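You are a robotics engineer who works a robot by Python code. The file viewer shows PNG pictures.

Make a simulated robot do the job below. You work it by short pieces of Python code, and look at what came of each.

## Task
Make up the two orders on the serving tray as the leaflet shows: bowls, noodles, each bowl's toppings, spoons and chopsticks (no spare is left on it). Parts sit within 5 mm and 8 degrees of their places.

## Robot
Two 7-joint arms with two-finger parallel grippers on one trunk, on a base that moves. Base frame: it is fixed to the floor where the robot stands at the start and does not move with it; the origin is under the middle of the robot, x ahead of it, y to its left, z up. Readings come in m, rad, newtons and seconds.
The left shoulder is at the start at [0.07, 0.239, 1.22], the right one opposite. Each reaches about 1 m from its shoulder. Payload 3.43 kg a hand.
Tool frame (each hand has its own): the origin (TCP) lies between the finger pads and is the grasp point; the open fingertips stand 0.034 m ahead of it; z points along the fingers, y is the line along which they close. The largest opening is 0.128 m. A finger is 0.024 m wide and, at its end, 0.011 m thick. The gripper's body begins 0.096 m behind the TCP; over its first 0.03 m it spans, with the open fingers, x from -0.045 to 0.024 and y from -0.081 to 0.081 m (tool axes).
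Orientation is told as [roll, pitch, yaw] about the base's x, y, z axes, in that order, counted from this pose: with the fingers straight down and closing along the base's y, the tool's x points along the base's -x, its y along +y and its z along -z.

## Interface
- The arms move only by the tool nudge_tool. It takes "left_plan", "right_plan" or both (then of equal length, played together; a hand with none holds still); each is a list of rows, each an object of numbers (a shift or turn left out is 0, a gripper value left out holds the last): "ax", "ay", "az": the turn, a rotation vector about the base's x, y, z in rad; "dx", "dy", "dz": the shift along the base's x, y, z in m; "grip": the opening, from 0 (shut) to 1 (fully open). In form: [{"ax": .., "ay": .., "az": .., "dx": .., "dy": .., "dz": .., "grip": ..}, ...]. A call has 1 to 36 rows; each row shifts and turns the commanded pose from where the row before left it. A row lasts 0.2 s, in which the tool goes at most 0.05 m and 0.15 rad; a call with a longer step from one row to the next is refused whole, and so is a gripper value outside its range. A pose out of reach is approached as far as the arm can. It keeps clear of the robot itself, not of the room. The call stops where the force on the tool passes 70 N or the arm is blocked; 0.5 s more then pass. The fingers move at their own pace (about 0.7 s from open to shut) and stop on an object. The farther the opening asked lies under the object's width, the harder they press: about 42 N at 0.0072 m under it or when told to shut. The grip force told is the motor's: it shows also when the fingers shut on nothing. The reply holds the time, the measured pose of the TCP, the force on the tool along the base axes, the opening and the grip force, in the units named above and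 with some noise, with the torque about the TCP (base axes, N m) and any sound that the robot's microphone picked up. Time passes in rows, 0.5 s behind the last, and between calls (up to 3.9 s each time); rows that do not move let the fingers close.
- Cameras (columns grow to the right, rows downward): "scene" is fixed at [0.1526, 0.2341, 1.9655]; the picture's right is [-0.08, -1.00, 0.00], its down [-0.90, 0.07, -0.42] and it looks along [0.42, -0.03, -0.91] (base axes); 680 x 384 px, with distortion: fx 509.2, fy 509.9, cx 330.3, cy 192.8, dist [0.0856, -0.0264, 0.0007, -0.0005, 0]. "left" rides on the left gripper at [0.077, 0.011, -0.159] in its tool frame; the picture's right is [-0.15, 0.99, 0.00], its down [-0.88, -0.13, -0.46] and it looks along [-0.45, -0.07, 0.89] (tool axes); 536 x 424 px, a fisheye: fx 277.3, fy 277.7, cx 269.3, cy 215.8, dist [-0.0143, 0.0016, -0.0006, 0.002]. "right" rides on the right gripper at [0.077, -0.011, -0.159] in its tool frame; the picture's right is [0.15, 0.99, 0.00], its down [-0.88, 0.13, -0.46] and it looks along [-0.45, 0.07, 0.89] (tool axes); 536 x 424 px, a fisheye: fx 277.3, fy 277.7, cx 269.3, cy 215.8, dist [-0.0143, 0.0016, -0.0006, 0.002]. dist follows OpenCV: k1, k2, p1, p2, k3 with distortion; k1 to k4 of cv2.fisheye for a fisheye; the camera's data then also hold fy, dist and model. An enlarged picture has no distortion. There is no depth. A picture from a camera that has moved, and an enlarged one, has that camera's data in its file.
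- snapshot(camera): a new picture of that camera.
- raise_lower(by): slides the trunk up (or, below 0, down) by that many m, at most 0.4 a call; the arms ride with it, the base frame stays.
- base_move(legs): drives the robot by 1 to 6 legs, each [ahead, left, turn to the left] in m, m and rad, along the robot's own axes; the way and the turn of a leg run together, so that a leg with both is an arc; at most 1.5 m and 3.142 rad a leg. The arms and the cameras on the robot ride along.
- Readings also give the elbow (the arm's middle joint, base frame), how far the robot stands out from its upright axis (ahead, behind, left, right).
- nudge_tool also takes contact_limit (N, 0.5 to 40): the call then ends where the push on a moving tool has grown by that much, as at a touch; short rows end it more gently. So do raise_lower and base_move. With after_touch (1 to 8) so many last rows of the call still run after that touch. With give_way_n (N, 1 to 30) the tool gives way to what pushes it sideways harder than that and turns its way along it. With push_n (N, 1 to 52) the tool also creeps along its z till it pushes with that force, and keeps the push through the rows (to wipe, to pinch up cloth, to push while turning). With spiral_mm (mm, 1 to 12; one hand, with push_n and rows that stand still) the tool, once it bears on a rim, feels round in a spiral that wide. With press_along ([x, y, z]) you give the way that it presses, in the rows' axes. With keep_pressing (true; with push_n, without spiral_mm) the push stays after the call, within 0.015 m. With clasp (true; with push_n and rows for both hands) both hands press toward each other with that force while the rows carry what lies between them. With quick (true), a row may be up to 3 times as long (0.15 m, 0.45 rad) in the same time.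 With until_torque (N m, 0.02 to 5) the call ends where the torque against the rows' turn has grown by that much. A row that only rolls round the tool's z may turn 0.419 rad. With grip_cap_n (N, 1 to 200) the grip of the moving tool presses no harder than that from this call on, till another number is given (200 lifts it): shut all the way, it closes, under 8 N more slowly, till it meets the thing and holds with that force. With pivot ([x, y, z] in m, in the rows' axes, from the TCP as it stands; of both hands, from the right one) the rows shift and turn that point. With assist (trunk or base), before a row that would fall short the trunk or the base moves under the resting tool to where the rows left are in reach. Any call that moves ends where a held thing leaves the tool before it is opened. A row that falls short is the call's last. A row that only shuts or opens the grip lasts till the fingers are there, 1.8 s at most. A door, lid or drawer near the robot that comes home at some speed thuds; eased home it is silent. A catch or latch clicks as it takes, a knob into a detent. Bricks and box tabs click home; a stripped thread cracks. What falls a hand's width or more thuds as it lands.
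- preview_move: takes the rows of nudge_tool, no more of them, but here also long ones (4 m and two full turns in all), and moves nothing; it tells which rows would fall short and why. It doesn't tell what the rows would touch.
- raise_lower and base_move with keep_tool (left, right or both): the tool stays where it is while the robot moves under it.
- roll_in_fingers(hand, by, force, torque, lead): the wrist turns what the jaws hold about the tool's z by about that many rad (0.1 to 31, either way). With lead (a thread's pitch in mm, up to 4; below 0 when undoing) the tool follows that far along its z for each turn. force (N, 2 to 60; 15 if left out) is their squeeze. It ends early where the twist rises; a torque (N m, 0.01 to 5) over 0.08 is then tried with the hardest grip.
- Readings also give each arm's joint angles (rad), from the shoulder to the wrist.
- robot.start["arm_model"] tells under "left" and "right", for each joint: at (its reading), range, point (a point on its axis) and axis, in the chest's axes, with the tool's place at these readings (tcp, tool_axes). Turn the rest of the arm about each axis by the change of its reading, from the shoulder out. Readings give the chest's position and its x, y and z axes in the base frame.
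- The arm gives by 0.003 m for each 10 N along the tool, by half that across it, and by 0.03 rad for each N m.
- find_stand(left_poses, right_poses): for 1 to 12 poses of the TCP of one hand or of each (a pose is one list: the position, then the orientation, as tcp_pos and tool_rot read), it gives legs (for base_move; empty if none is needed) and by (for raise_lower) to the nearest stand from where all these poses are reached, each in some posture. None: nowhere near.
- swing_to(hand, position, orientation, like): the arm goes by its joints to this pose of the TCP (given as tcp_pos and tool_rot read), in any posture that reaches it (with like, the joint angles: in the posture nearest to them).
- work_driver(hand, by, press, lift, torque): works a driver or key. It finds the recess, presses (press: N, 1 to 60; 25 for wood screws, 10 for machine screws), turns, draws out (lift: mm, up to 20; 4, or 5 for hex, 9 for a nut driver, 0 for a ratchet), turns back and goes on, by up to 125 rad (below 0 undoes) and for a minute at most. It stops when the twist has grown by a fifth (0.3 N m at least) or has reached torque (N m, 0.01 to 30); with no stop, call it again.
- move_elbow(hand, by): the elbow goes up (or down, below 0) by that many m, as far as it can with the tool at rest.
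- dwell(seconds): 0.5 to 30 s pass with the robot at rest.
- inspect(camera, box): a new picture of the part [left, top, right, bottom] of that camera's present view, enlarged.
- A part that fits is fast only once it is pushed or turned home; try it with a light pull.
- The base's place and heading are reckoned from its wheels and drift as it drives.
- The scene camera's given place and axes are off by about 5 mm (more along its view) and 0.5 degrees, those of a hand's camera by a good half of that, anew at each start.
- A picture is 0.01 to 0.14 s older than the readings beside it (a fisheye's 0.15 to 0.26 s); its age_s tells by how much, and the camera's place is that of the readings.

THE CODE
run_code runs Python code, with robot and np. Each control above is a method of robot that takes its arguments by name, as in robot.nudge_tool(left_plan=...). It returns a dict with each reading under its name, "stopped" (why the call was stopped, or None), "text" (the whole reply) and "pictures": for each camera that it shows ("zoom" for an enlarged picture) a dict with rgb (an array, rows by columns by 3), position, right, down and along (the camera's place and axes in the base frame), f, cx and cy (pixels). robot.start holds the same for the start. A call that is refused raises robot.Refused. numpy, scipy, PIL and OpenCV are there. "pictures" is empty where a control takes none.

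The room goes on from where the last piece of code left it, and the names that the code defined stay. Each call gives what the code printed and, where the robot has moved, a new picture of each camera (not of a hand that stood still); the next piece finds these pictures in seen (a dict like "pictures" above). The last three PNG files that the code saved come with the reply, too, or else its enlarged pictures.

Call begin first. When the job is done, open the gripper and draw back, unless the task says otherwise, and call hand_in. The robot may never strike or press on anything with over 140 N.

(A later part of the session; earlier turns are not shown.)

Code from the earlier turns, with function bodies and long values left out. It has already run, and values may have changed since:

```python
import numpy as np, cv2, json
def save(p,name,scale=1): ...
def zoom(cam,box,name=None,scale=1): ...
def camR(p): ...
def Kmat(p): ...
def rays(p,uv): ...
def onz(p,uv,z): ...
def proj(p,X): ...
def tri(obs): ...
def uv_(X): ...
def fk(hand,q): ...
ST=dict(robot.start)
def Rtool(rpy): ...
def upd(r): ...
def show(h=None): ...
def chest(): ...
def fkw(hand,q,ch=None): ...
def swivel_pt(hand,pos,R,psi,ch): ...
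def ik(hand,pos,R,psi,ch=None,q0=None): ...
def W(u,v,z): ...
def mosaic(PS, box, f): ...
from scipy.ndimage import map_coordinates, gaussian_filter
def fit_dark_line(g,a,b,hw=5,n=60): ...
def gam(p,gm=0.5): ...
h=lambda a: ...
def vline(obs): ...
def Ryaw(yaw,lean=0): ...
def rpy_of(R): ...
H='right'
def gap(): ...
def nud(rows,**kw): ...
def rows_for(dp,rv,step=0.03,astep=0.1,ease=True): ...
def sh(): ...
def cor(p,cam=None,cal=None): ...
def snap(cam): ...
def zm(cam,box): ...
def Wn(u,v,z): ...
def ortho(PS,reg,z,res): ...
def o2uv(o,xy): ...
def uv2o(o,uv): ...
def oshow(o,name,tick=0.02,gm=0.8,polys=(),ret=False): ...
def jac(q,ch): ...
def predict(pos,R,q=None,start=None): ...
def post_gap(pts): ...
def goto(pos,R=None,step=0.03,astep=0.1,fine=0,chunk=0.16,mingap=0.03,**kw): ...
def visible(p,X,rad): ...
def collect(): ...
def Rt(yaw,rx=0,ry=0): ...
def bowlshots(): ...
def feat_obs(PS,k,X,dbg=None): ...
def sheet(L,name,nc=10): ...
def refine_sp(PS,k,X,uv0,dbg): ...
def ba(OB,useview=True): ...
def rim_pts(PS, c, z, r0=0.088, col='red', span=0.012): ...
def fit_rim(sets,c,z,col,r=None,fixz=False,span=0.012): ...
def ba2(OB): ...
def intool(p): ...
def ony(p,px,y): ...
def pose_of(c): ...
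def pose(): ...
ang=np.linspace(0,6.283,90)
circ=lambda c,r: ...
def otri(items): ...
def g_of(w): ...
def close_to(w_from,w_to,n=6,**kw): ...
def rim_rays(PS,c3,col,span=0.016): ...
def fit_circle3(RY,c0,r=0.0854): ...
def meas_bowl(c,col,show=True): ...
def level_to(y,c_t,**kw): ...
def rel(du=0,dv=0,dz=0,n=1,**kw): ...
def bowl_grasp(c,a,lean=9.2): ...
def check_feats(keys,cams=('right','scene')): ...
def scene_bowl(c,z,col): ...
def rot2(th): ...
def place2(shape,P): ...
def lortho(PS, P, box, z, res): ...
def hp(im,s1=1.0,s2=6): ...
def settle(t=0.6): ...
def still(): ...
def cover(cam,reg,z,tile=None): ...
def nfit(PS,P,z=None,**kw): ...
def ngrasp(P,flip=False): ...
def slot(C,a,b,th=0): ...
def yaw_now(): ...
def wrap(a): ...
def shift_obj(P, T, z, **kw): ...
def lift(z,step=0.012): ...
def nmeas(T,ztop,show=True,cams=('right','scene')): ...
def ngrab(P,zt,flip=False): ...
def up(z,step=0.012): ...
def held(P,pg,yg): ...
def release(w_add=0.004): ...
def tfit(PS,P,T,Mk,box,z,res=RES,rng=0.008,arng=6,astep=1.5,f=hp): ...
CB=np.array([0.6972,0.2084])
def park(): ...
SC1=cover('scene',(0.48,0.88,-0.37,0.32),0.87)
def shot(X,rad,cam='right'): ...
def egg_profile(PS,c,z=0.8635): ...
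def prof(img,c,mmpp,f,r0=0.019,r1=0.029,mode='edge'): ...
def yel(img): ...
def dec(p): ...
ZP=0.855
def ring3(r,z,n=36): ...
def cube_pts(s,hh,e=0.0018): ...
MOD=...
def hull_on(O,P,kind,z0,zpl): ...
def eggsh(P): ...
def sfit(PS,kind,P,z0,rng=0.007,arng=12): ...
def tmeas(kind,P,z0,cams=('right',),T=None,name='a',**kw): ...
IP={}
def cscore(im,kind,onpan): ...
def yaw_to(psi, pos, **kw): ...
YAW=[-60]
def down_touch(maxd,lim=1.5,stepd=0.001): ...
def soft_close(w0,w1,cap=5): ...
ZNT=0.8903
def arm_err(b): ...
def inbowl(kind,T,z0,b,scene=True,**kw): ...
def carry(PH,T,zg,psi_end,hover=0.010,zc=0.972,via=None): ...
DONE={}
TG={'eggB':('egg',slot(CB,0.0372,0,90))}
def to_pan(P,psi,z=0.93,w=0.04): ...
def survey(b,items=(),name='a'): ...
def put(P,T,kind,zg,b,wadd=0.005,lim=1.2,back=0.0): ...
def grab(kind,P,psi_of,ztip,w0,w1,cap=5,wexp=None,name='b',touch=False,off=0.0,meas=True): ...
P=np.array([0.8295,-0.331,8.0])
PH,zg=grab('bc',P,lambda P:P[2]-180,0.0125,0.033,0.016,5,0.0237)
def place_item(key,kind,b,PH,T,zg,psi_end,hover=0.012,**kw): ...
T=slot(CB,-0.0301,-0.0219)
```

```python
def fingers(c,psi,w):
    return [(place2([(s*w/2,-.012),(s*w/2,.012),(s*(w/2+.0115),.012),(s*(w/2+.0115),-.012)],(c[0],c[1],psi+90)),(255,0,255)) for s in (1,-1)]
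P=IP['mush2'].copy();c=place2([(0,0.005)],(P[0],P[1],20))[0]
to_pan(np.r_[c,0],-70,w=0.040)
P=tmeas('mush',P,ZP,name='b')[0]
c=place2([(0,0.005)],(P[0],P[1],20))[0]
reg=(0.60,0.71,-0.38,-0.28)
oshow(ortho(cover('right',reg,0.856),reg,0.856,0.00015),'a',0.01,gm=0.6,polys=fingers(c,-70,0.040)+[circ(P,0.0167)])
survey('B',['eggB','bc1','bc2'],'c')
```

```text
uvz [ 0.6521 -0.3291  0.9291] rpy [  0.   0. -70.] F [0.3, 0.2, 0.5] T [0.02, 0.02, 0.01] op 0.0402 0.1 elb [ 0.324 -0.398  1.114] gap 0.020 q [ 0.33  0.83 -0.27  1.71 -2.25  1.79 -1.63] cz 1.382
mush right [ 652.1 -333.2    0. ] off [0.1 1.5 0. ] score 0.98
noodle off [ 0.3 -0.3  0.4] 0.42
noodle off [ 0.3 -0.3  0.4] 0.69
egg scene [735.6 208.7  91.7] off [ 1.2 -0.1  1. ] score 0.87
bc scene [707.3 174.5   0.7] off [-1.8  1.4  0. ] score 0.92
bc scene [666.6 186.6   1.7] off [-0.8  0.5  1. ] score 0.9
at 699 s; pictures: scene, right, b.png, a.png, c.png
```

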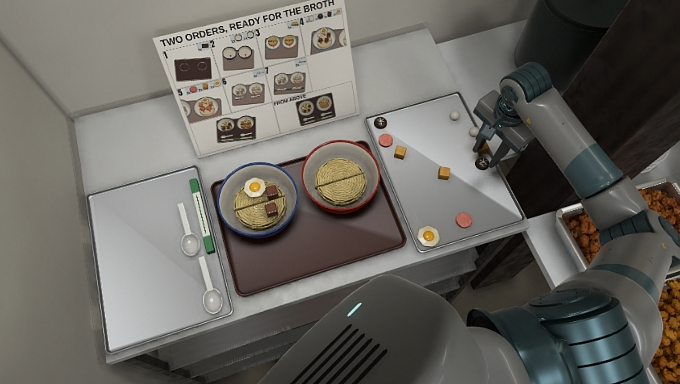

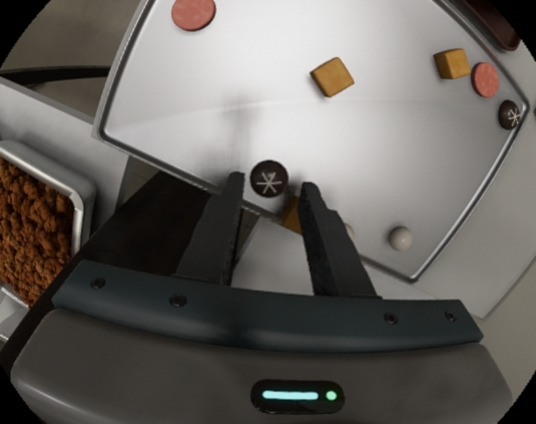

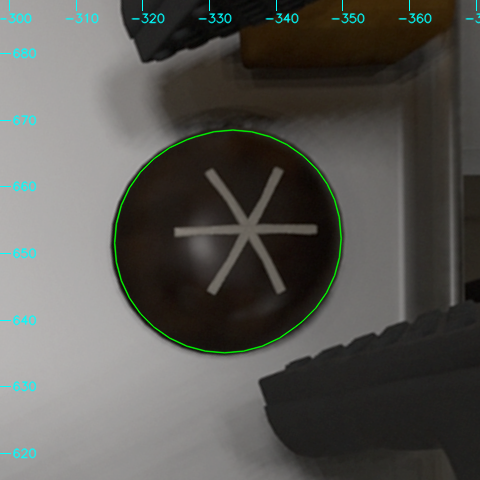

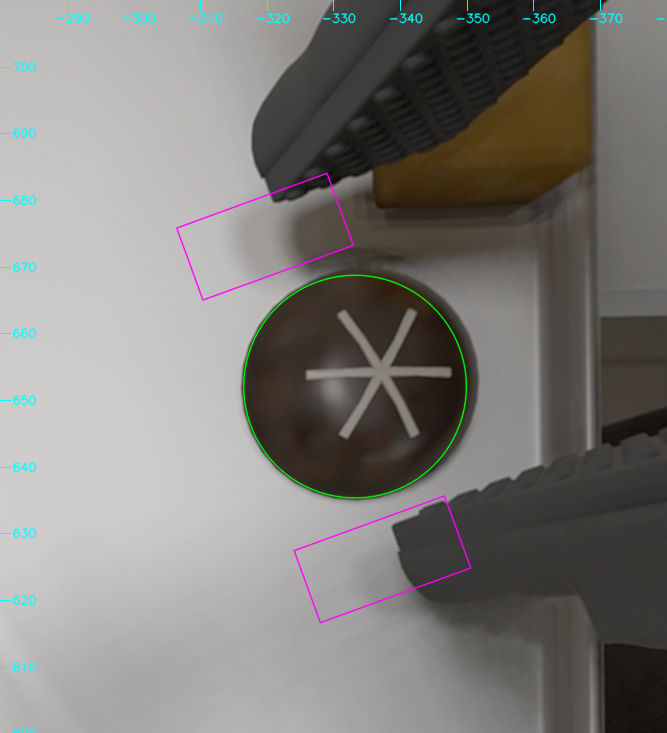

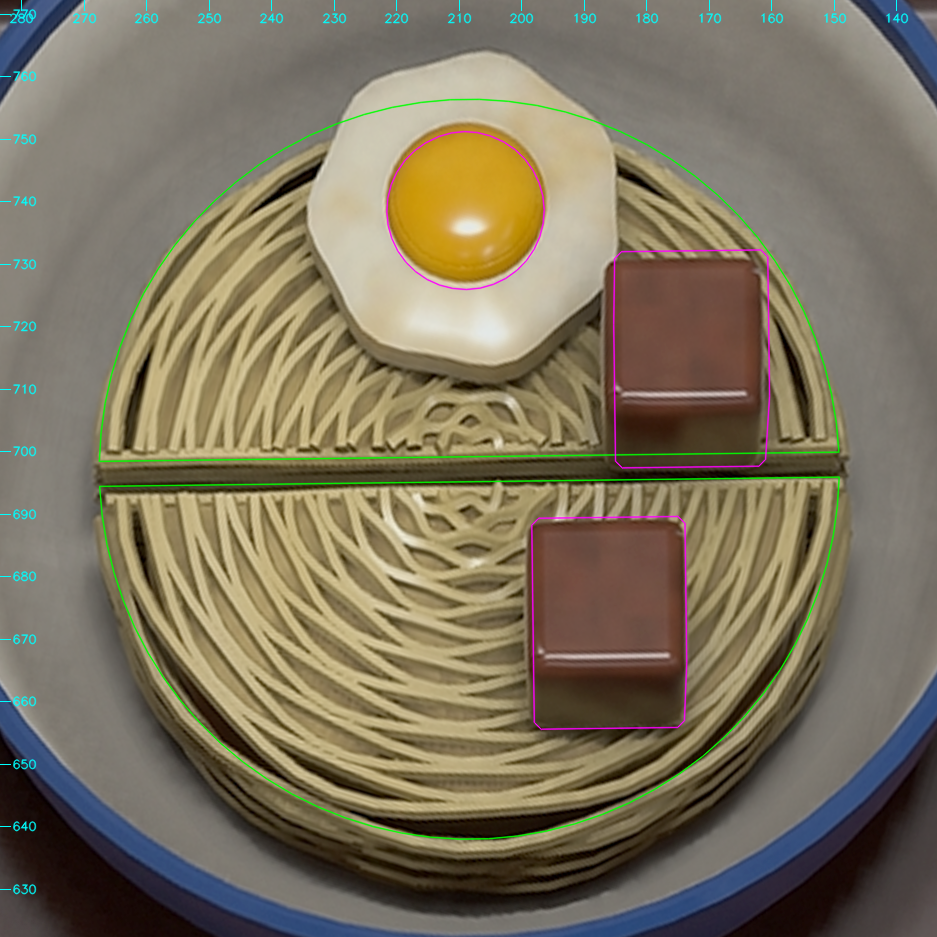

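```python
def grab_at(P,c,psi,ztip,w0,w1,cap=5,touch=True):
    YAW[0]=psi;ydir=rot2(psi+90)@[1,0];zt=0.8543+ztip+0.034
    goto(W(*c,0.917),Rt(psi),step=0.008,fine=1,mingap=0.0)
    if touch:
        ok=goto(W(*c,0.896),Rt(psi),step=0.003,contact_limit=1.5)
        if not ok: sh();raise RuntimeError('touch on the way down')
        goto(W(*c,0.896),Rt(psi),fine=1)
        t=down_touch(0.012);sh();assert pose()[0][2]<0.8905;rel(0,0,ztip)
    else:
        ok=goto(W(*c,zt),Rt(psi),step=0.003,contact_limit=1.5)
        if not ok: sh();raise RuntimeError('touch on the way down')
    soft_close(w0,w1,cap);sh();zg=pose()[0][2];c0=uv_(pose()[0])[:2]
    lat=(P[:2]-c0)-ydir*((P[:2]-c0)@ydir)
    up(zg+0.018);still();save(gam(zm('right',[205,115,345,255]),0.6),'c.png',1.5);sh()
    return np.r_[uv_(pose()[0])[:2]+lat,P[2]],zg
P[2]=1.0
PH,zg=grab_at(P,c,-70,0.001,0.040,0.026)
q=tmeas('mush',PH,ZP+pose()[0][2]-zg,name='b')
```

```text
STOPPED: stopped in row 12 (right hand): the force on the tool changed by as much as was asked; the commanded pose now lies on the row's line, as far along as the tool got
uvz [ 0.6496 -0.3269  0.8863] rpy [  0.    0.  -70.1] F [-0.3, -1.5, 1.4] T [-0.02, -0.02, 0.01] op 0.0402 0.0 elb [ 0.32  -0.399  1.107] gap 0.021 q [ 0.32  0.84 -0.35  1.65 -2.25  1.67 -1.63] cz 1.381
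uvz [ 0.6503 -0.3289  0.8894] rpy [ -0.3  -0.1 -70.3] F [-0.6, -0.8, 1.6] T [0.01, -0.02, 0.01] op 0.0329 5.4 elb [ 0.319 -0.398  1.112] gap 0.022 q [ 0.32  0.84 -0.35  1.65 -2.25  1.67 -1.62] cz 1.381
uvz [ 0.65   -0.3292  0.9072] rpy [ -0.2  -0.1 -70.4] F [-0.2, 0.2, 0.1] T [-0.01, 0.03, -0.04] op 0.0329 5.5 elb [ 0.321 -0.377  1.085] gap 0.032 q [ 0.29  0.76 -0.19  1.68 -2.34  1.81 -1.7 ] cz 1.380
mush right [ 654.9 -335.     1. ] off [ 3.3 -1.4  0. ] score 0.93
at 714 s; pictures: scene, right, c.png, b.png
```

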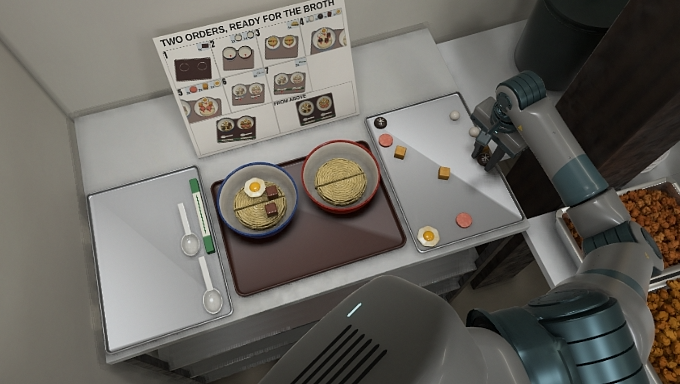

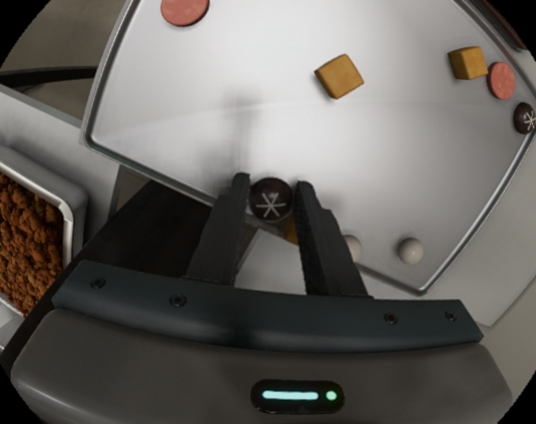

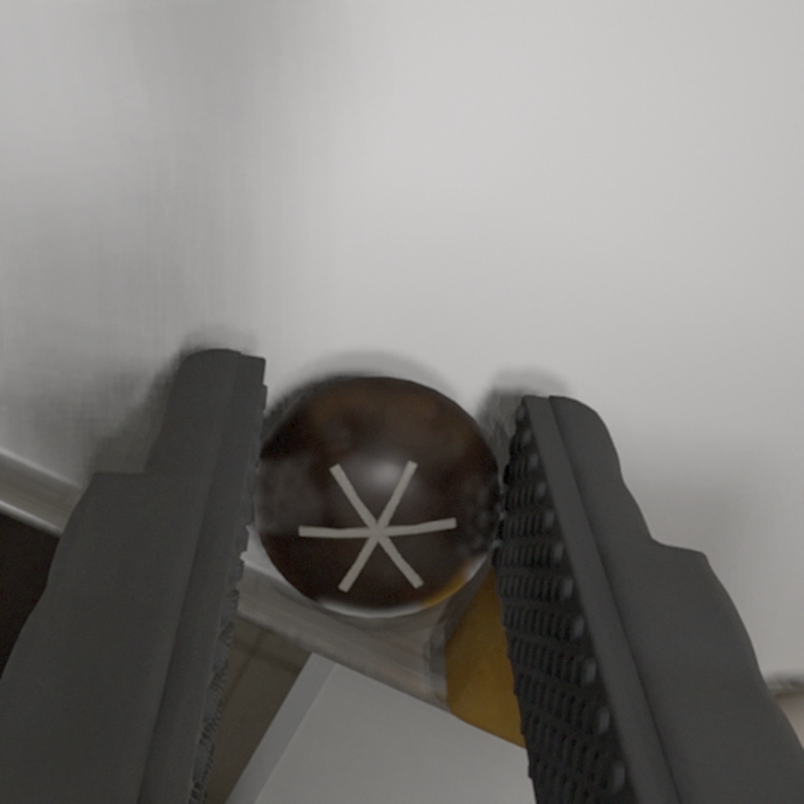

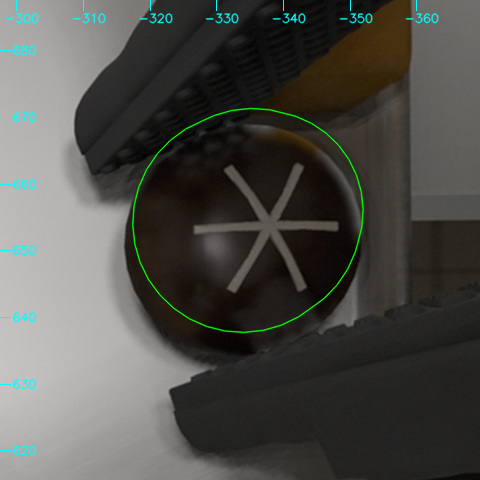

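```python
_sfit=sfit
def sfit(PS,kind,P,z0,rng=0.007,arng=12):
    if kind!='mush': return _sfit(PS,kind,P,z0,rng,arng)
    P=np.array(P,float);zpl=z0+0.0145;res=0.00015;rad=0.036;o=ortho(PS,(P[0]-rad,P[0]+rad,P[1]-rad,P[1]+rad),zpl,res)
    g=np.log(o['img'].astype(np.float32).mean(2)+6);n=int(rng/res);best=None;m=75
    for a in np.arange(-arng,arng+.1,1.5):
        Tm=np.zeros((2*m+1,2*m+1),np.uint8)
        for k in range(6):
            t=np.radians(P[2]+a+90+60*k);cv2.line(Tm,(m*16,m*16),(int((m-np.sin(t)*62)*16),int((m-np.cos(t)*62)*16)),255,7,cv2.LINE_AA,4)
        Mk=(np.hypot(*np.mgrid[-m:m+1,-m:m+1])<66).astype(np.float32);Tm=gaussian_filter(Tm.astype(np.float32),1.5);Tm=(Tm-(Tm*Mk).sum()/Mk.sum())*Mk;Tm/=np.abs(Tm).sum()/2
        s=cv2.matchTemplate(g[240-m-n:240+m+n+1,240-m-n:240+m+n+1],Tm,cv2.TM_CCORR);y,x_=np.unravel_index(s.argmax(),s.shape)
        if best is None or s[y,x_]>best[0]: best=(s[y,x_],a,x_,y)
    sc,a,x_,y=best;P=P+[(n-y)*res,(n-x_)*res,a];O=uv_(cor(PS[0])['position'])
    return P,round(float(sc),2),o,[hull_on(O,P,kind,z0,zpl),circ(P,0.001)]
MOD['mush']=np.vstack([ring3(0.0167*np.cos(t),0.003+0.0125*np.sin(t)) for t in np.linspace(0,1.5,7)])
PH=tmeas('mush',PH,ZP+pose()[0][2]-zg,name='b')[0]
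T=slot(CB,-0.0301,0.0219);TG['mush']=('mush',T)
place_item('mush','mush','B',PH,T,zg,-70,back=0.0004)
```

```text
mush right [ 651.5 -333.9    1. ] off [ 0.  -0.3  0. ] score 1.17
uvz [0.6651 0.2348 0.9376] rpy [  0.2  -0.4 -70.2] F [0.8, -0.4, -0.1] T [0.0, -0.02, 0.01] op 0.0329 5.1 elb [ 0.57 -0.09  1.16] gap 0.280 q [ 1.02  0.08 -1.39  1.54 -2.14  1.66 -0.54] cz 1.381
arm err [[1.5, 0.3], [0.6, 0.0]] [0.24 0.26]
mush right [666.8 230.1   2.2] off [0.  0.2 1.5] score 1.1
   => off [-0.9  0.   1.5]
STOPPED: stopped in row 10 (right hand): the force on the tool changed by as much as was asked; the commanded pose now lies on the row's line, as far along as the tool got
uvz [0.6635 0.2333 0.9259] rpy [  0.2  -0.4 -70.3] F [0.4, 0.3, 0.0] T [0.01, 0.01, 0.02] op 0.0329 5.7 elb [ 0.567 -0.091  1.157] gap 0.281 q [ 1.01  0.08 -1.4   1.52 -2.15  1.64 -0.55] cz 1.381
set-down height 0.891 True
arm err [[0.9, -1.5], [0.3, -1.8]] [0.3  0.38]
mush right [668.  227.7   2.2] off [ 1.2 -2.3  1.5] score 1.13
   => off [ 0.7 -0.5  1.5]
at 741 s; pictures: scene, right, b.png, a.png
```

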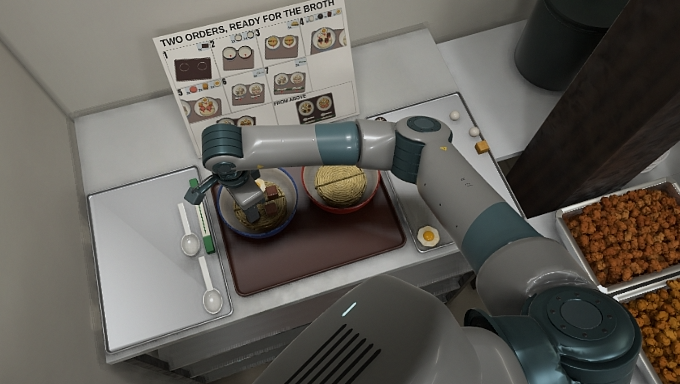

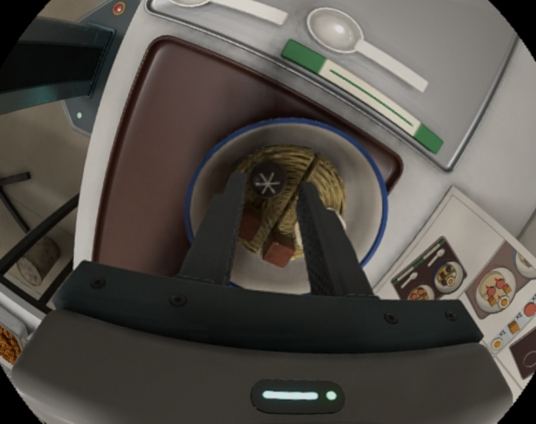

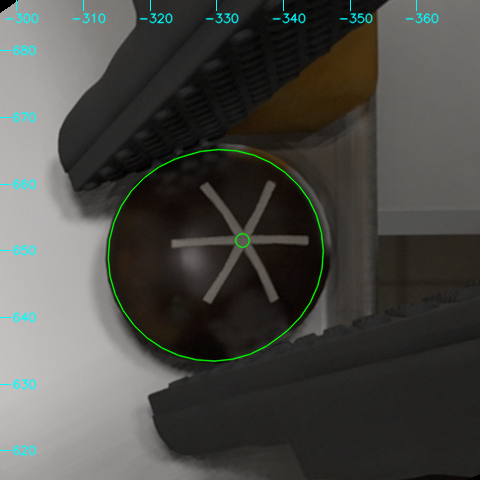

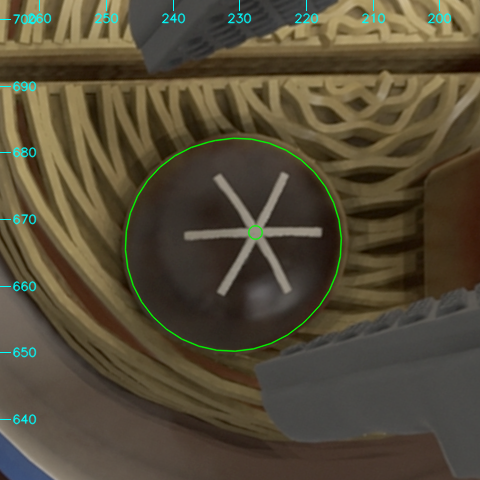

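```python
P=IP['ball1'].copy()
to_pan(P,-74.3,w=0.036)
reg=(P[0]-.03,P[0]+.03,P[1]-.03,P[1]+.03)
PS=cover('right',reg,0.868)
def ballfit(PS,P,z0,r=0.0127,hc=0.0128):
    # edge-based fit of a sphere's outline
    zpl=z0+hc;res=0.00015;rad=0.03;o=ortho(PS,(P[0]-rad,P[0]+rad,P[1]-rad,P[1]+rad),zpl,res);O=uv_(cor(PS[0])['position'])
    im=gaussian_filter(o['img'].astype(float),(1.2,1.2,0));Ls=[np.log(im.mean(2)+6),3*(im[...,0]-im[...,2])/(im[...,0]+10)]
    def outline(c,rr):
        C=np.r_[c,zpl];d=(C-O)/np.linalg.norm(C-O);e1=np.cross(d,[1,0,0]);e1/=np.linalg.norm(e1);e2=np.cross(d,e1);X=C+rr*(np.cos(ang)[:,None]*e1+np.sin(ang)[:,None]*e2)
        return (O+(X-O)*((zpl-O[2])/(X[:,2]-O[2]))[:,None])[:,:2]
    def sc(c):
        a=uv2o(o,outline(c,r-0.0004)).T[::-1];b=uv2o(o,outline(c,r+0.0004)).T[::-1]
        return sum(np.minimum(np.abs(map_coordinates(L,a,order=1)-map_coordinates(L,b,order=1)),0.25).sum() for L in Ls)
    best=max((sc(P[:2]+[a,b]),a,b) for a in np.arange(-.006,.0061,.0003) for b in np.arange(-.006,.0061,.0003));c=P[:2]+best[1:]
    return np.r_[c,P[2]],round(best[0]/90,2),o,[outline(c,r)]
_sfit2=sfit
def sfit(PS,kind,P,z0,**kw):
    return ballfit(PS,np.array(P,float),z0) if kind=='ball' else _sfit2(PS,kind,P,z0,**kw)
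q=tmeas('ball',P,ZP,(PS,SC1),name='b');P=q[0]
survey('B',['eggB','bc1','bc2','mush'],'a')
```

```text
uvz [ 0.7942 -0.3214  0.9308] rpy [  0.   -0.2 -74.3] F [0.3, -0.3, -0.7] T [0.03, 0.02, 0.03] op 0.0367 0.0 elb [ 0.457 -0.319  1.128] gap 0.053 q [ 0.71  0.6  -0.37  1.19 -2.44  1.76 -1.78] cz 1.382
ball right [ 795.  -321.3    0. ] off [0.6 0.  0. ] score 0.46
ball scene [ 795.3 -321.6    0. ] off [ 0.9 -0.3  0. ] score 0.36
noodle off [ 0.3 -0.3  0.4] 0.42
noodle off [ 0.3 -0.3  0.4] 0.49
egg scene [735.6 208.7  91.7] off [ 1.2 -0.1  1. ] score 0.87
bc scene [707.3 174.5   0.7] off [-1.8  1.4  0. ] score 0.92
bc scene [666.6 186.6   1.7] off [-0.8  0.5  1. ] score 0.88
mush scene [667.4 229.8   2.2] off [ 0.6 -0.2  1.5] score 1.18
at 760 s; pictures: scene, right, b.png, a.png
```

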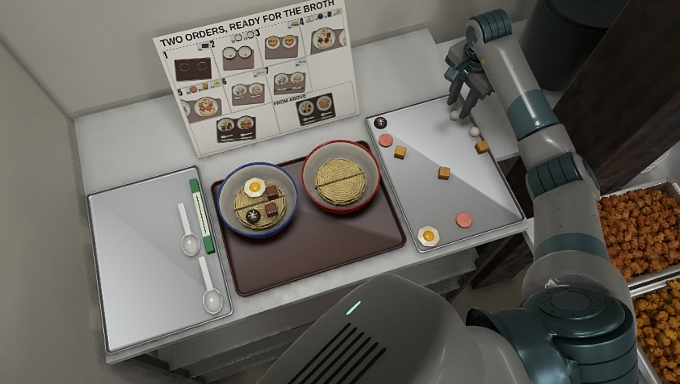

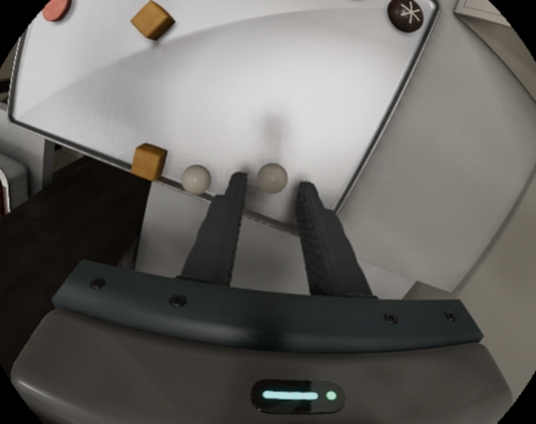

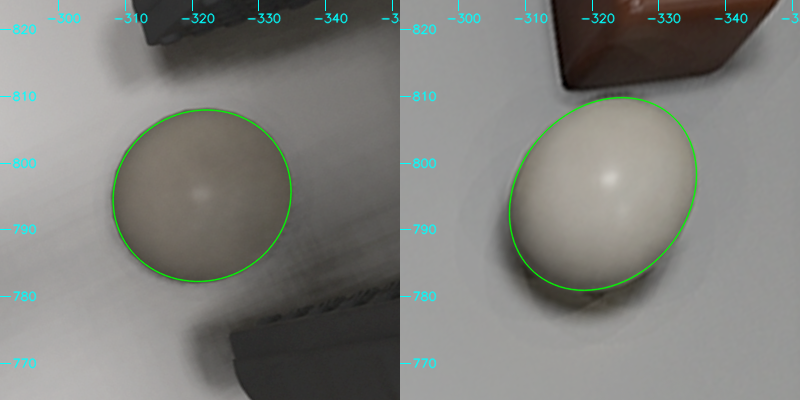

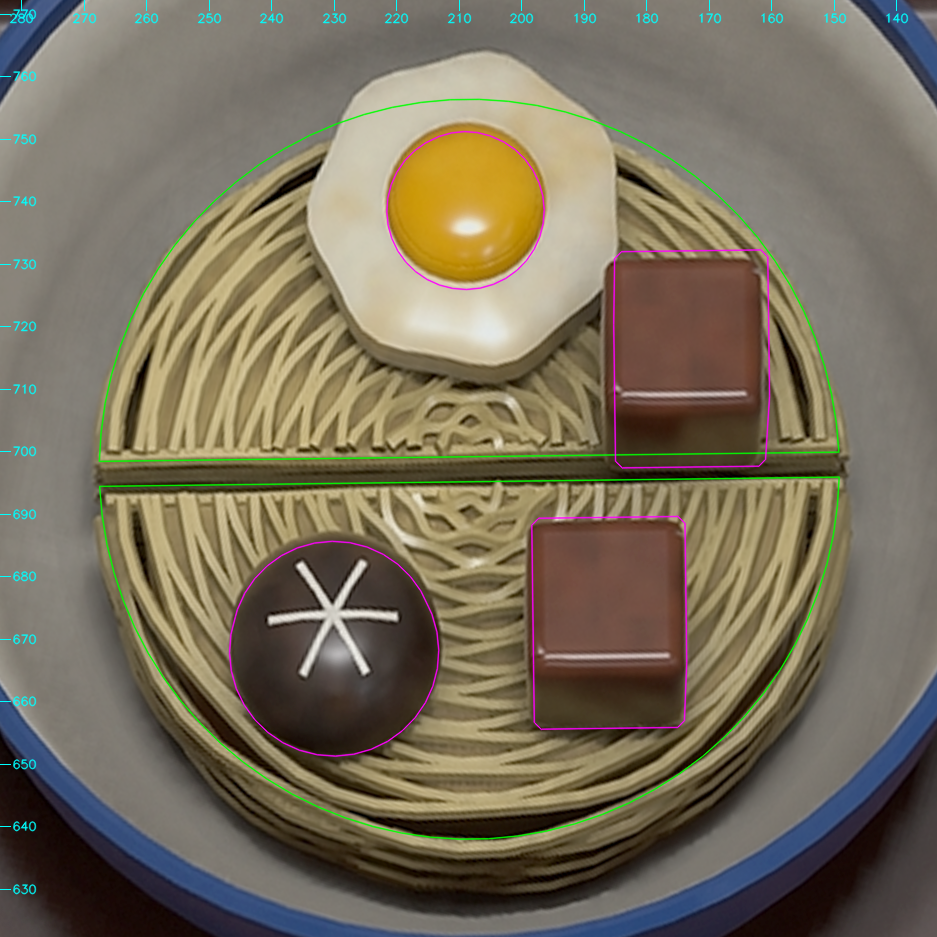

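```python
PH,zg=grab_at(P,P[:2],-74.3,0.008,0.036,0.018,cap=4,touch=False)
assert 0.022<ST[H+'_opening']<0.028
T=slot(CB,0.0118,0.0354);TG['ball']=('ball',slot(CB,0.0115,0.0354));PH[2]=T[2]
carry(PH,T,zg,-74.3,hover=0.012)
P,q=inbowl('ball',T,ZP+pose()[0][2]-zg,'B',scene=False)
reg=(0.65,0.76,0.19,0.29);c=uv_(pose()[0])[:2]
oshow(ortho(cover('right',reg,0.897),reg,0.897,0.00015),'b',0.01,gm=0.6,polys=fingers(c,-74.3,0.030))
```

```text
uvz [ 0.7945 -0.3219  0.8957] rpy [ -0.4   0.2 -74.3] F [-0.2, 0.1, 0.4] T [0.05, -0.04, -0.01] op 0.0239 5.6 elb [ 0.456 -0.321  1.129] gap 0.052 q [ 0.71  0.61 -0.45  1.11 -2.39  1.66 -1.78] cz 1.382
uvz [ 0.7953 -0.323   0.9145] rpy [ -0.3   0.3 -74.3] F [-0.4, 1.0, -0.3] T [0.07, 0.0, -0.01] op 0.0239 5.3 elb [ 0.459 -0.327  1.135] gap 0.047 q [ 0.73  0.62 -0.45  1.15 -2.38  1.7  -1.76] cz 1.382
uvz [0.7075 0.2435 0.9434] rpy [ -0.1   0.5 -74.4] F [0.4, 0.1, -0.1] T [0.0, -0.01, -0.02] op 0.0239 5.0 elb [ 0.564 -0.066  1.158] gap 0.304 q [ 1.    0.02 -1.27  1.37 -2.18  1.69 -0.63] cz 1.382
arm err [[-0.3, -0.9], [-1.2, -0.6]] [0.2  0.32]
ball right [707.4 244.8   0.7] off [-1.2  0.9  0. ] score 0.4
   => off [-0.   1.5  0. ]
at 785 s; pictures: scene, right, c.png, a.png, b.png
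```

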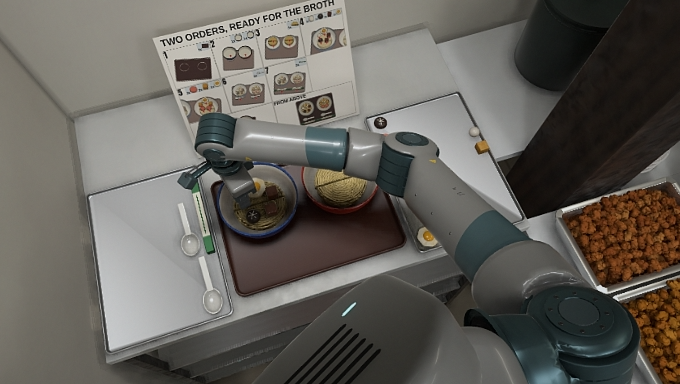

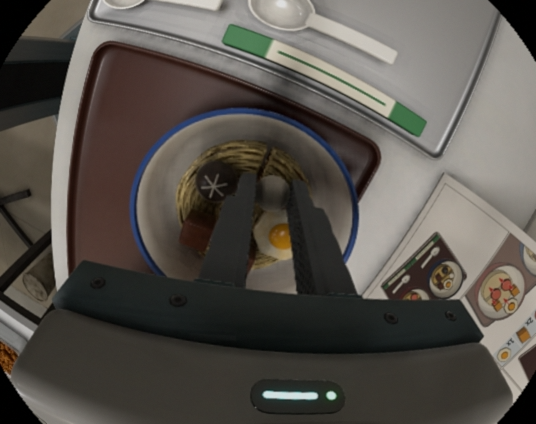

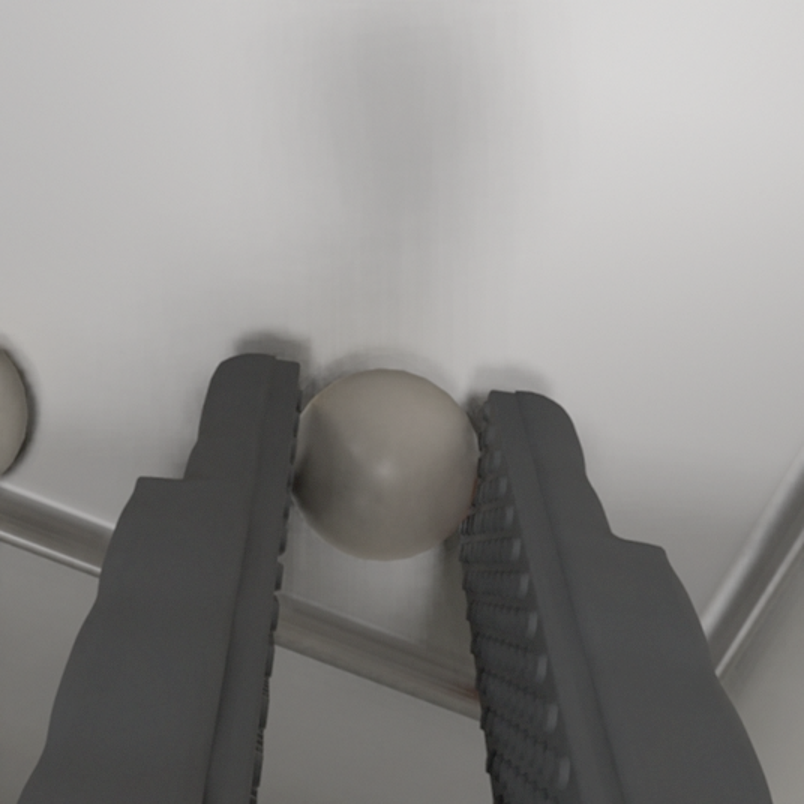

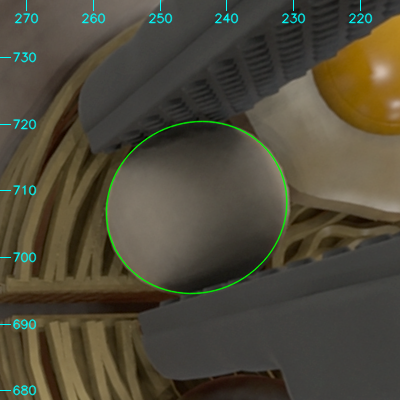

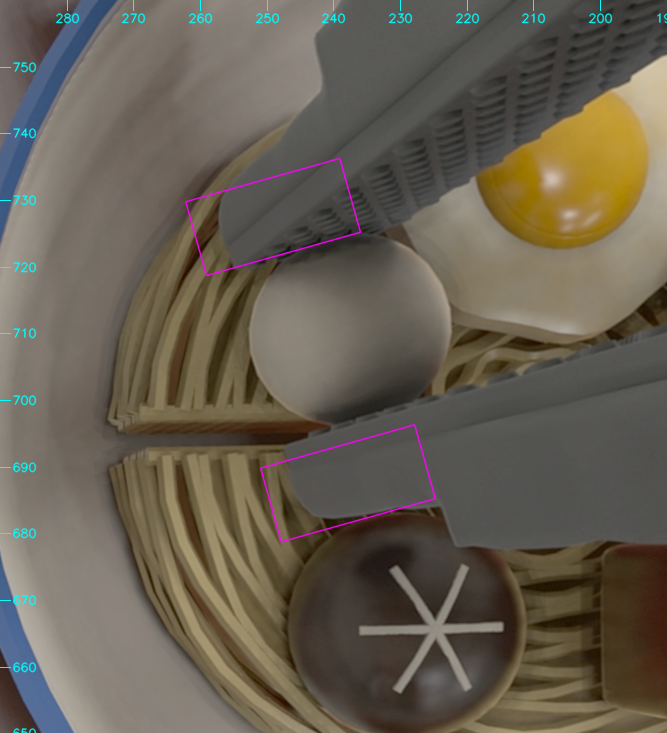

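```python
rel(0.0003,-0.001,-0.004)
t=down_touch(0.012,0.8,0.0006);sh();z0=0.8545+pose()[0][2]-zg;print(z0,t)
assert abs(z0-ZNT)<0.003
nud([{},{}],grip_cap_n=1.5)
release(0.005);settle(1.0);sh()
q=tmeas('ball',T,ZNT+0.0005,name='b')
p,R=pose();goto(np.r_[p[:2],p[2]+0.022],R,step=0.003);goto(np.r_[p[:2],0.972],R,step=0.015)
P=IP['oc2'].copy();P[2]=-28
to_pan(P,-118,w=0.036)
survey('B',['eggB','bc1','bc2','mush','ball'],'a')
```

```text
STOPPED: stopped in row 13 (right hand): the force on the tool changed by as much as was asked; the commanded pose now lies on the row's line, as far along as the tool got
uvz [0.7082 0.2425 0.9322] rpy [ -0.1   0.5 -74.4] F [-0.2, -0.4, 0.9] T [0.04, -0.02, -0.01] op 0.0238 5.5 elb [ 0.567 -0.06   1.157] gap 0.304 q [ 0.99  0.02 -1.28  1.35 -2.19  1.67 -0.63] cz 1.382
0.8909744710194872 True
uvz [0.7088 0.2425 0.9322] rpy [ -0.1  -0.1 -74.4] F [-0.2, -0.4, 0.2] T [0.01, 0.0, -0.01] op 0.0289 0.0 elb [ 0.569 -0.064  1.158] gap 0.306 q [ 0.99  0.02 -1.29  1.35 -2.2   1.67 -0.63] cz 1.382
ball right [708.6 242.7   0.7] off [ 0.  -1.2  0. ] score 0.48
uvz [ 0.6501 -0.2334  0.9281] rpy [  -0.5    0.  -117.9] F [-0.6, -0.8, -0.4] T [0.0, -0.01, 0.03] op 0.0361 0.2 elb [ 0.362 -0.403  1.138] gap 0.042 q [ 0.49  0.87 -0.63  1.84 -2.15  1.71 -0.48] cz 1.383
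noodle off [ 0.3 -0.3  0. ] 0.3
noodle off [ 0.3 -0.3  0.4] 0.54
egg scene [735.6 208.7  91.7] off [ 1.2 -0.1  1. ] score 0.87
bc scene [707.3 174.5   0.7] off [-1.8  1.4  0. ] score 0.92
bc scene [666.6 186.6   1.7] off [-0.8  0.5  1. ] score 0.88
mush scene [663.2 233.5   6.7] off [-3.6  3.6  6. ] score 0.24
ball scene [708.6 243.6   0.7] off [ 0.3 -0.3  0. ] score 0.45
at 812 s; pictures: scene, right, b.png, a.png
```

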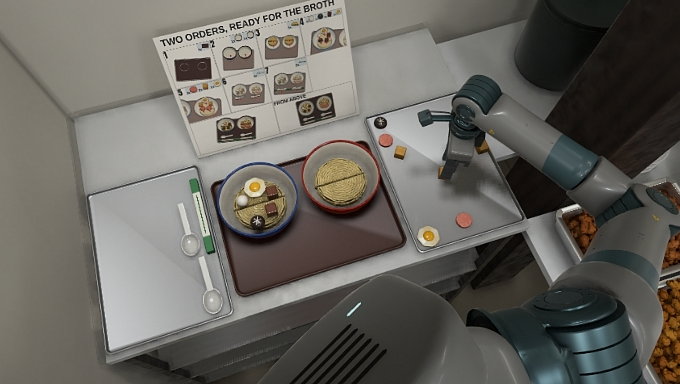

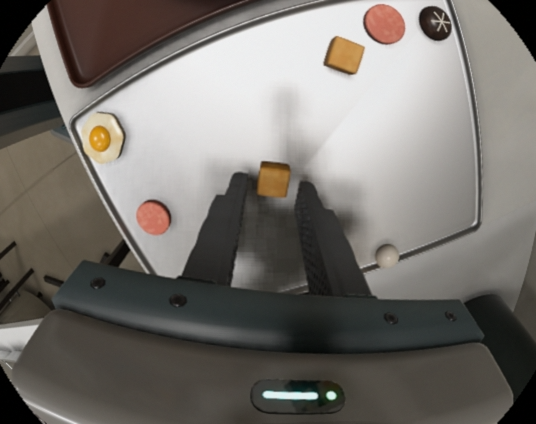

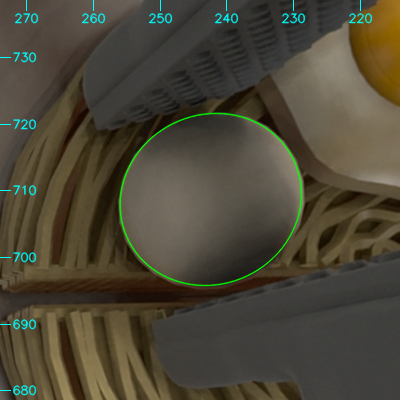

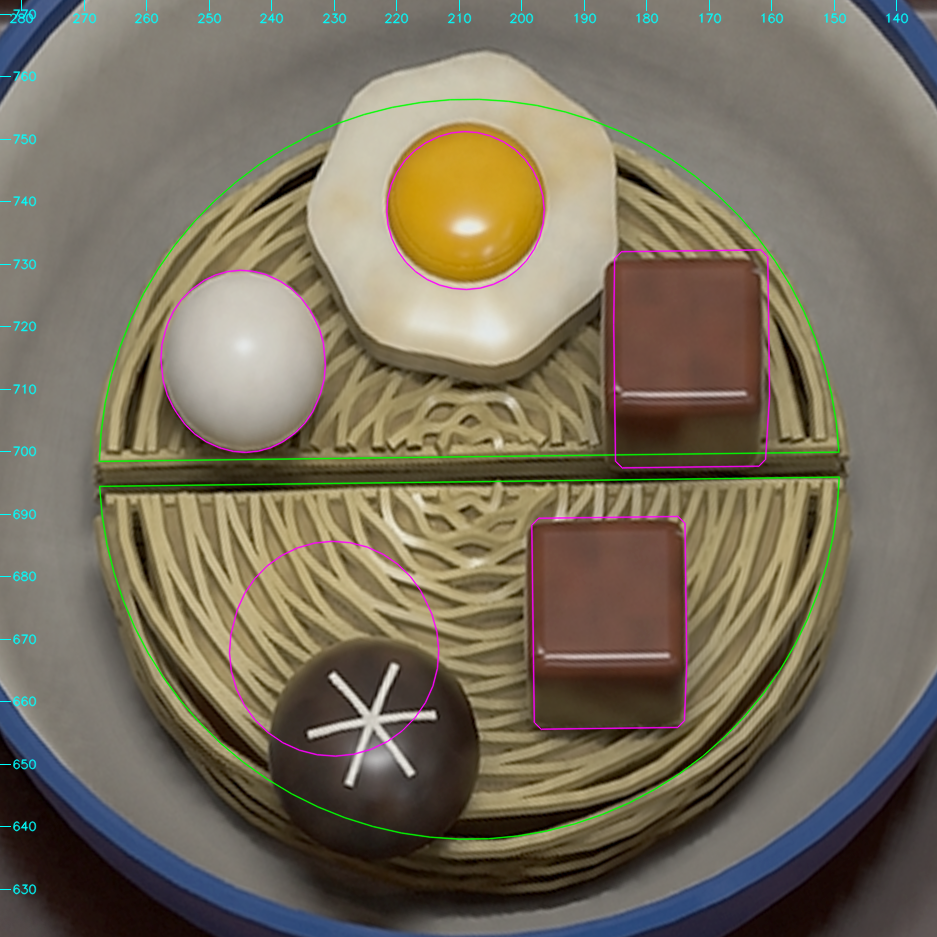

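```python
PM=tmeas('mush',(0.6505,0.2235,7),ZNT+0.0005,('scene',),name='b')[0]
def rect_pts(poly,n=8): return np.vstack([np.linspace(poly[i],poly[(i+1)%4],n,endpoint=False) for i in range(4)])
def clearance(c,psi,w,C,obs):
    pts=np.vstack([rect_pts(f[0]) for f in fingers(c,psi,w)]);m=[0.079-np.hypot(*(pts-C).T).max()]
    for kind,Pq in obs:
        d=(pts-Pq[:2])@rot2(Pq[2])
        if kind in('oc','bc'): e=np.maximum(np.abs(d)-0.012,0);m.append(np.hypot(*e.T).min())
        else: m.append(np.hypot(*d.T).min()-{'ball':0.0128,'egg':0.0253,'mush':0.0168,'ham':0.0173}[kind])
    return min(m)
obsB=[(TG[k][0],DONE[k]) for k in ('eggB','bc1','bc2','ball')];T=TG['mush'][1];res=[]
for psi in range(-180,0,3):
    for off in np.arange(-0.007,0.0071,0.001):
        c=place2([(0,off)],(PM[0],PM[1],psi+90))[0];a=clearance(c,psi,0.039,np.array([0.698,0.2085]),obsB)
        if a<0.001: continue
        for k in (-2,-1,0,1,2,3):
            d=T[2]-PM[2]+60*k;c2=place2([(0,off)],(T[0],T[1],psi+90+d))[0];b=clearance(c2,psi+d,0.037,np.array([0.698,0.2085]),obsB);res.append((round(min(a,b)*1000,1),round(a*1000,1),round(b*1000,1),psi,round(off*1000),round(d)))
res.sort(reverse=True);print(res[:12]);print([r for r in res if abs(r[4])<=4][:8])
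```

```text
mush scene [650.5 223.5   8.5] off [0.  0.  1.5] score 1.16
[(np.float64(4.9), np.float64(4.9), np.float64(6.2), -45, -6, -68), (np.float64(4.8), np.float64(4.8), np.float64(6.8), -42, -4, -68), (np.float64(4.6), np.float64(4.6), np.float64(7.2), -45, -5, -68), (np.float64(4.4), np.float64(4.4), np.float64(5.0), -48, -6, -68), (np.float64(4.4), np.float64(4.4), np.float64(4.5), -39, -3, -68), (np.float64(4.2), np.float64(4.2), np.float64(7.8), -42, -5, -68), (np.float64(4.2), np.float64(4.2), np.float64(5.2), -45, -7, -68), (np.float64(4.0), np.float64(5.1), np.float64(4.0), -48, -7, -68), (np.float64(4.0), np.float64(4.0), np.float64(5.8), -42, -3, -68), (np.float64(3.9), np.float64(3.9), np.float64(8.2), -45, -4, -68), (np.float64(3.8), np.float64(3.8), np.float64(6.0), -48, -5, -68), (np.float64(3.6), np.float64(3.6), np.float64(5.4), -39, -4, -68)]
[(np.float64(4.8), np.float64(4.8), np.float64(6.8), -42, -4, -68), (np.float64(4.4), np.float64(4.4), np.float64(4.5), -39, -3, -68), (np.float64(4.0), np.float64(4.0), np.float64(5.8), -42, -3, -68), (np.float64(3.9), np.float64(3.9), np.float64(8.2), -45, -4, -68), (np.float64(3.6), np.float64(3.6), np.float64(5.4), -39, -4, -68), (np.float64(3.5), np.float64(4.2), np.float64(3.5), -39, -2, -68), (np.float64(3.3), np.float64(3.3), np.float64(4.8), -42, -2, -68), (np.float64(3.2), np.float64(3.2), np.float64(7.3), -45, -3, -68)]
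at 812 s; pictures: b.png
```

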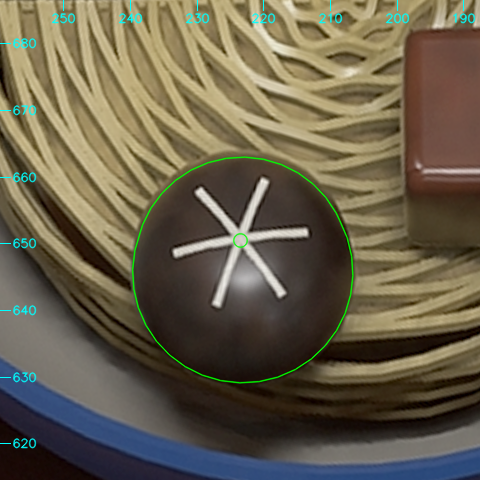

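```python
nud([dict(grip=g_of(0.039))])
goto(W(0.65,-0.15,0.972),Rt(-118));YAW[0]=-118
c=place2([(0,-0.004)],(PM[0],PM[1],48))[0]
yaw_to(-42,W(*c,0.975));goto(W(*c,0.958),Rt(-42),step=0.008,fine=1);still();sh()
P=tmeas('mush',PM,ZNT+0.0005,name='b')[0];c=place2([(0,-0.004)],(P[0],P[1],48))[0]
reg=(0.60,0.72,0.16,0.28)
oshow(ortho(cover('right',reg,0.893),reg,0.893,0.00015),'a',0.01,gm=0.6,polys=fingers(c,-42,0.039))
```

```text
uvz [0.6547 0.2216 0.9567] rpy [  0.1  -0.1 -42. ] F [-0.3, -0.3, -1.1] T [0.0, -0.03, -0.01] op 0.0389 0.0 elb [ 0.575 -0.108  1.174] gap 0.264 q [ 1.05  0.12 -1.4   1.62 -2.09  1.68 -0.99] cz 1.381
mush right [649.  223.4   8.5] off [-1.5 -0.2  0. ] score 1.05
at 823 s; pictures: scene, right, b.png, a.png
```

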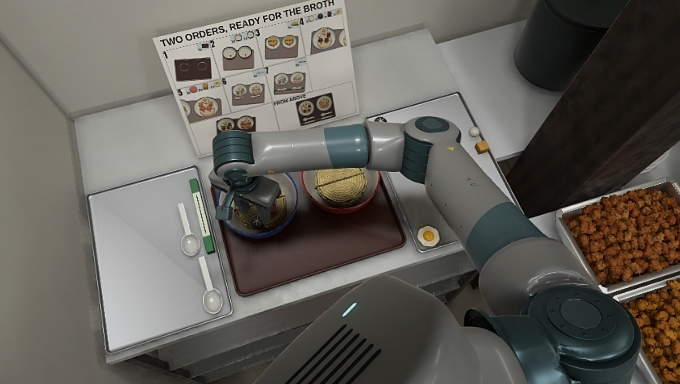

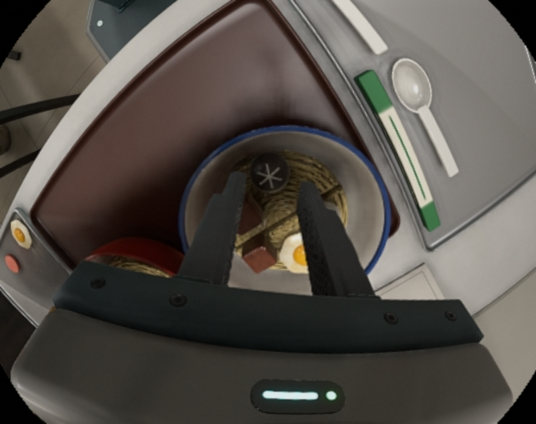

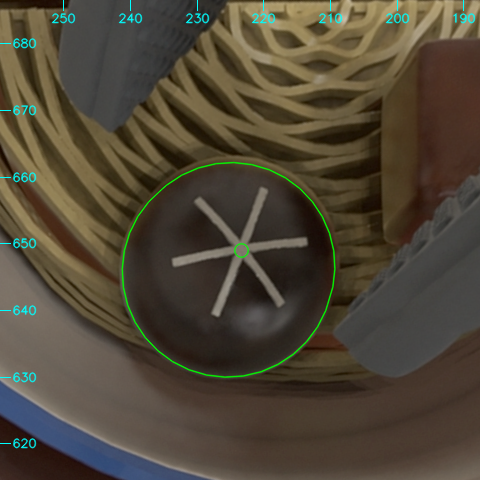

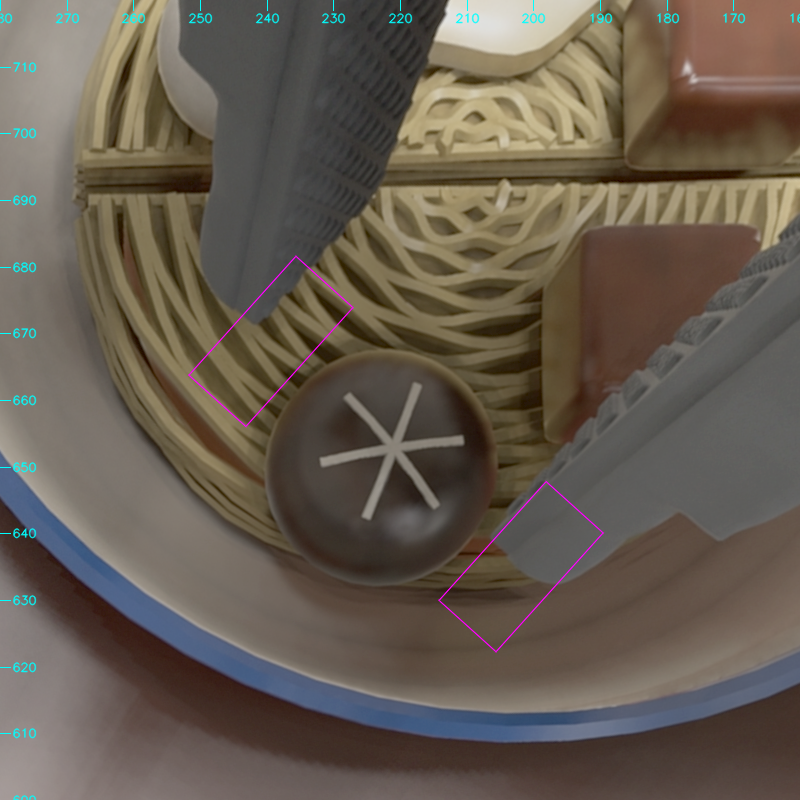

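```python
goto(W(*c,0.947),Rt(-42),step=0.004,fine=1)
ok=goto(W(*c,0.931),Rt(-42),step=0.002,contact_limit=1.0);sh();assert ok
t=down_touch(0.009,0.8);sh();assert pose()[0][2]<0.927
rel(0,0,0.0012)
soft_close(0.039,0.026,5);sh();zg=pose()[0][2]-(ZNT-0.8545)
assert 0.031<ST[H+'_opening']<0.035
up(0.962,step=0.005);still()
PH=tmeas('mush',P,ZP+pose()[0][2]-zg,name='b')[0]
shift_obj(PH,np.r_[T[:2],PH[2]-67.8],0.962,step=0.004,astep=0.08,fine=1);YAW[0]=-110;still();sh()
p,R=pose();goto(np.r_[p[:2],0.946],R,step=0.004,fine=1)
P,q=inbowl('mush',T,ZP+pose()[0][2]-zg,'B',scene=False)
```

```text
uvz [0.652  0.2221 0.9325] rpy [  0.   -0.  -41.9] F [0.5, -1.5, -0.3] T [0.02, 0.02, 0.0] op 0.0389 0.0 elb [ 0.57  -0.109  1.162] gap 0.265 q [ 1.02  0.12 -1.43  1.6  -2.12  1.65 -1.  ] cz 1.381
STOPPED: stopped in row 9 (right hand): the force on the tool changed by as much as was asked; the commanded pose now lies on the row's line, as far along as the tool got
uvz [0.6512 0.2218 0.9246] rpy [ -0.   -0.1 -42. ] F [-0.6, 0.5, -0.1] T [0.0, 0.01, 0.01] op 0.0389 0.1 elb [ 0.565 -0.107  1.158] gap 0.266 q [ 1.    0.12 -1.42  1.59 -2.14  1.64 -1.01] cz 1.381
uvz [0.6512 0.2225 0.9262] rpy [ -0.1  -0.3 -42.1] F [0.1, -0.7, -0.3] T [0.04, -0.02, -0.01] op 0.0326 7.2 elb [ 0.565 -0.105  1.155] gap 0.267 q [ 1.    0.12 -1.42  1.59 -2.14  1.65 -1.  ] cz 1.381
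mush right [650.4 224.   10. ] off [1.3 0.6 1.5] score 1.01
uvz [0.6663 0.2286 0.9614] rpy [   0.1    0.  -110.1] F [-0.4, 0.1, 0.7] T [0.01, 0.01, -0.01] op 0.0326 7.8 elb [ 0.565 -0.092  1.155] gap 0.277 q [ 1.    0.09 -1.3   1.58 -2.15  1.75  0.13] cz 1.381
arm err [[-1.2, -0.3], [-2.1, -0.3]] [0.3  0.25]
mush right [665.9 232.    0.7] off [-0.9  2.1  0. ] score 1.13
   => off [0.5 2.4 0. ]
at 845 s; pictures: scene, right, b.png, a.png
```

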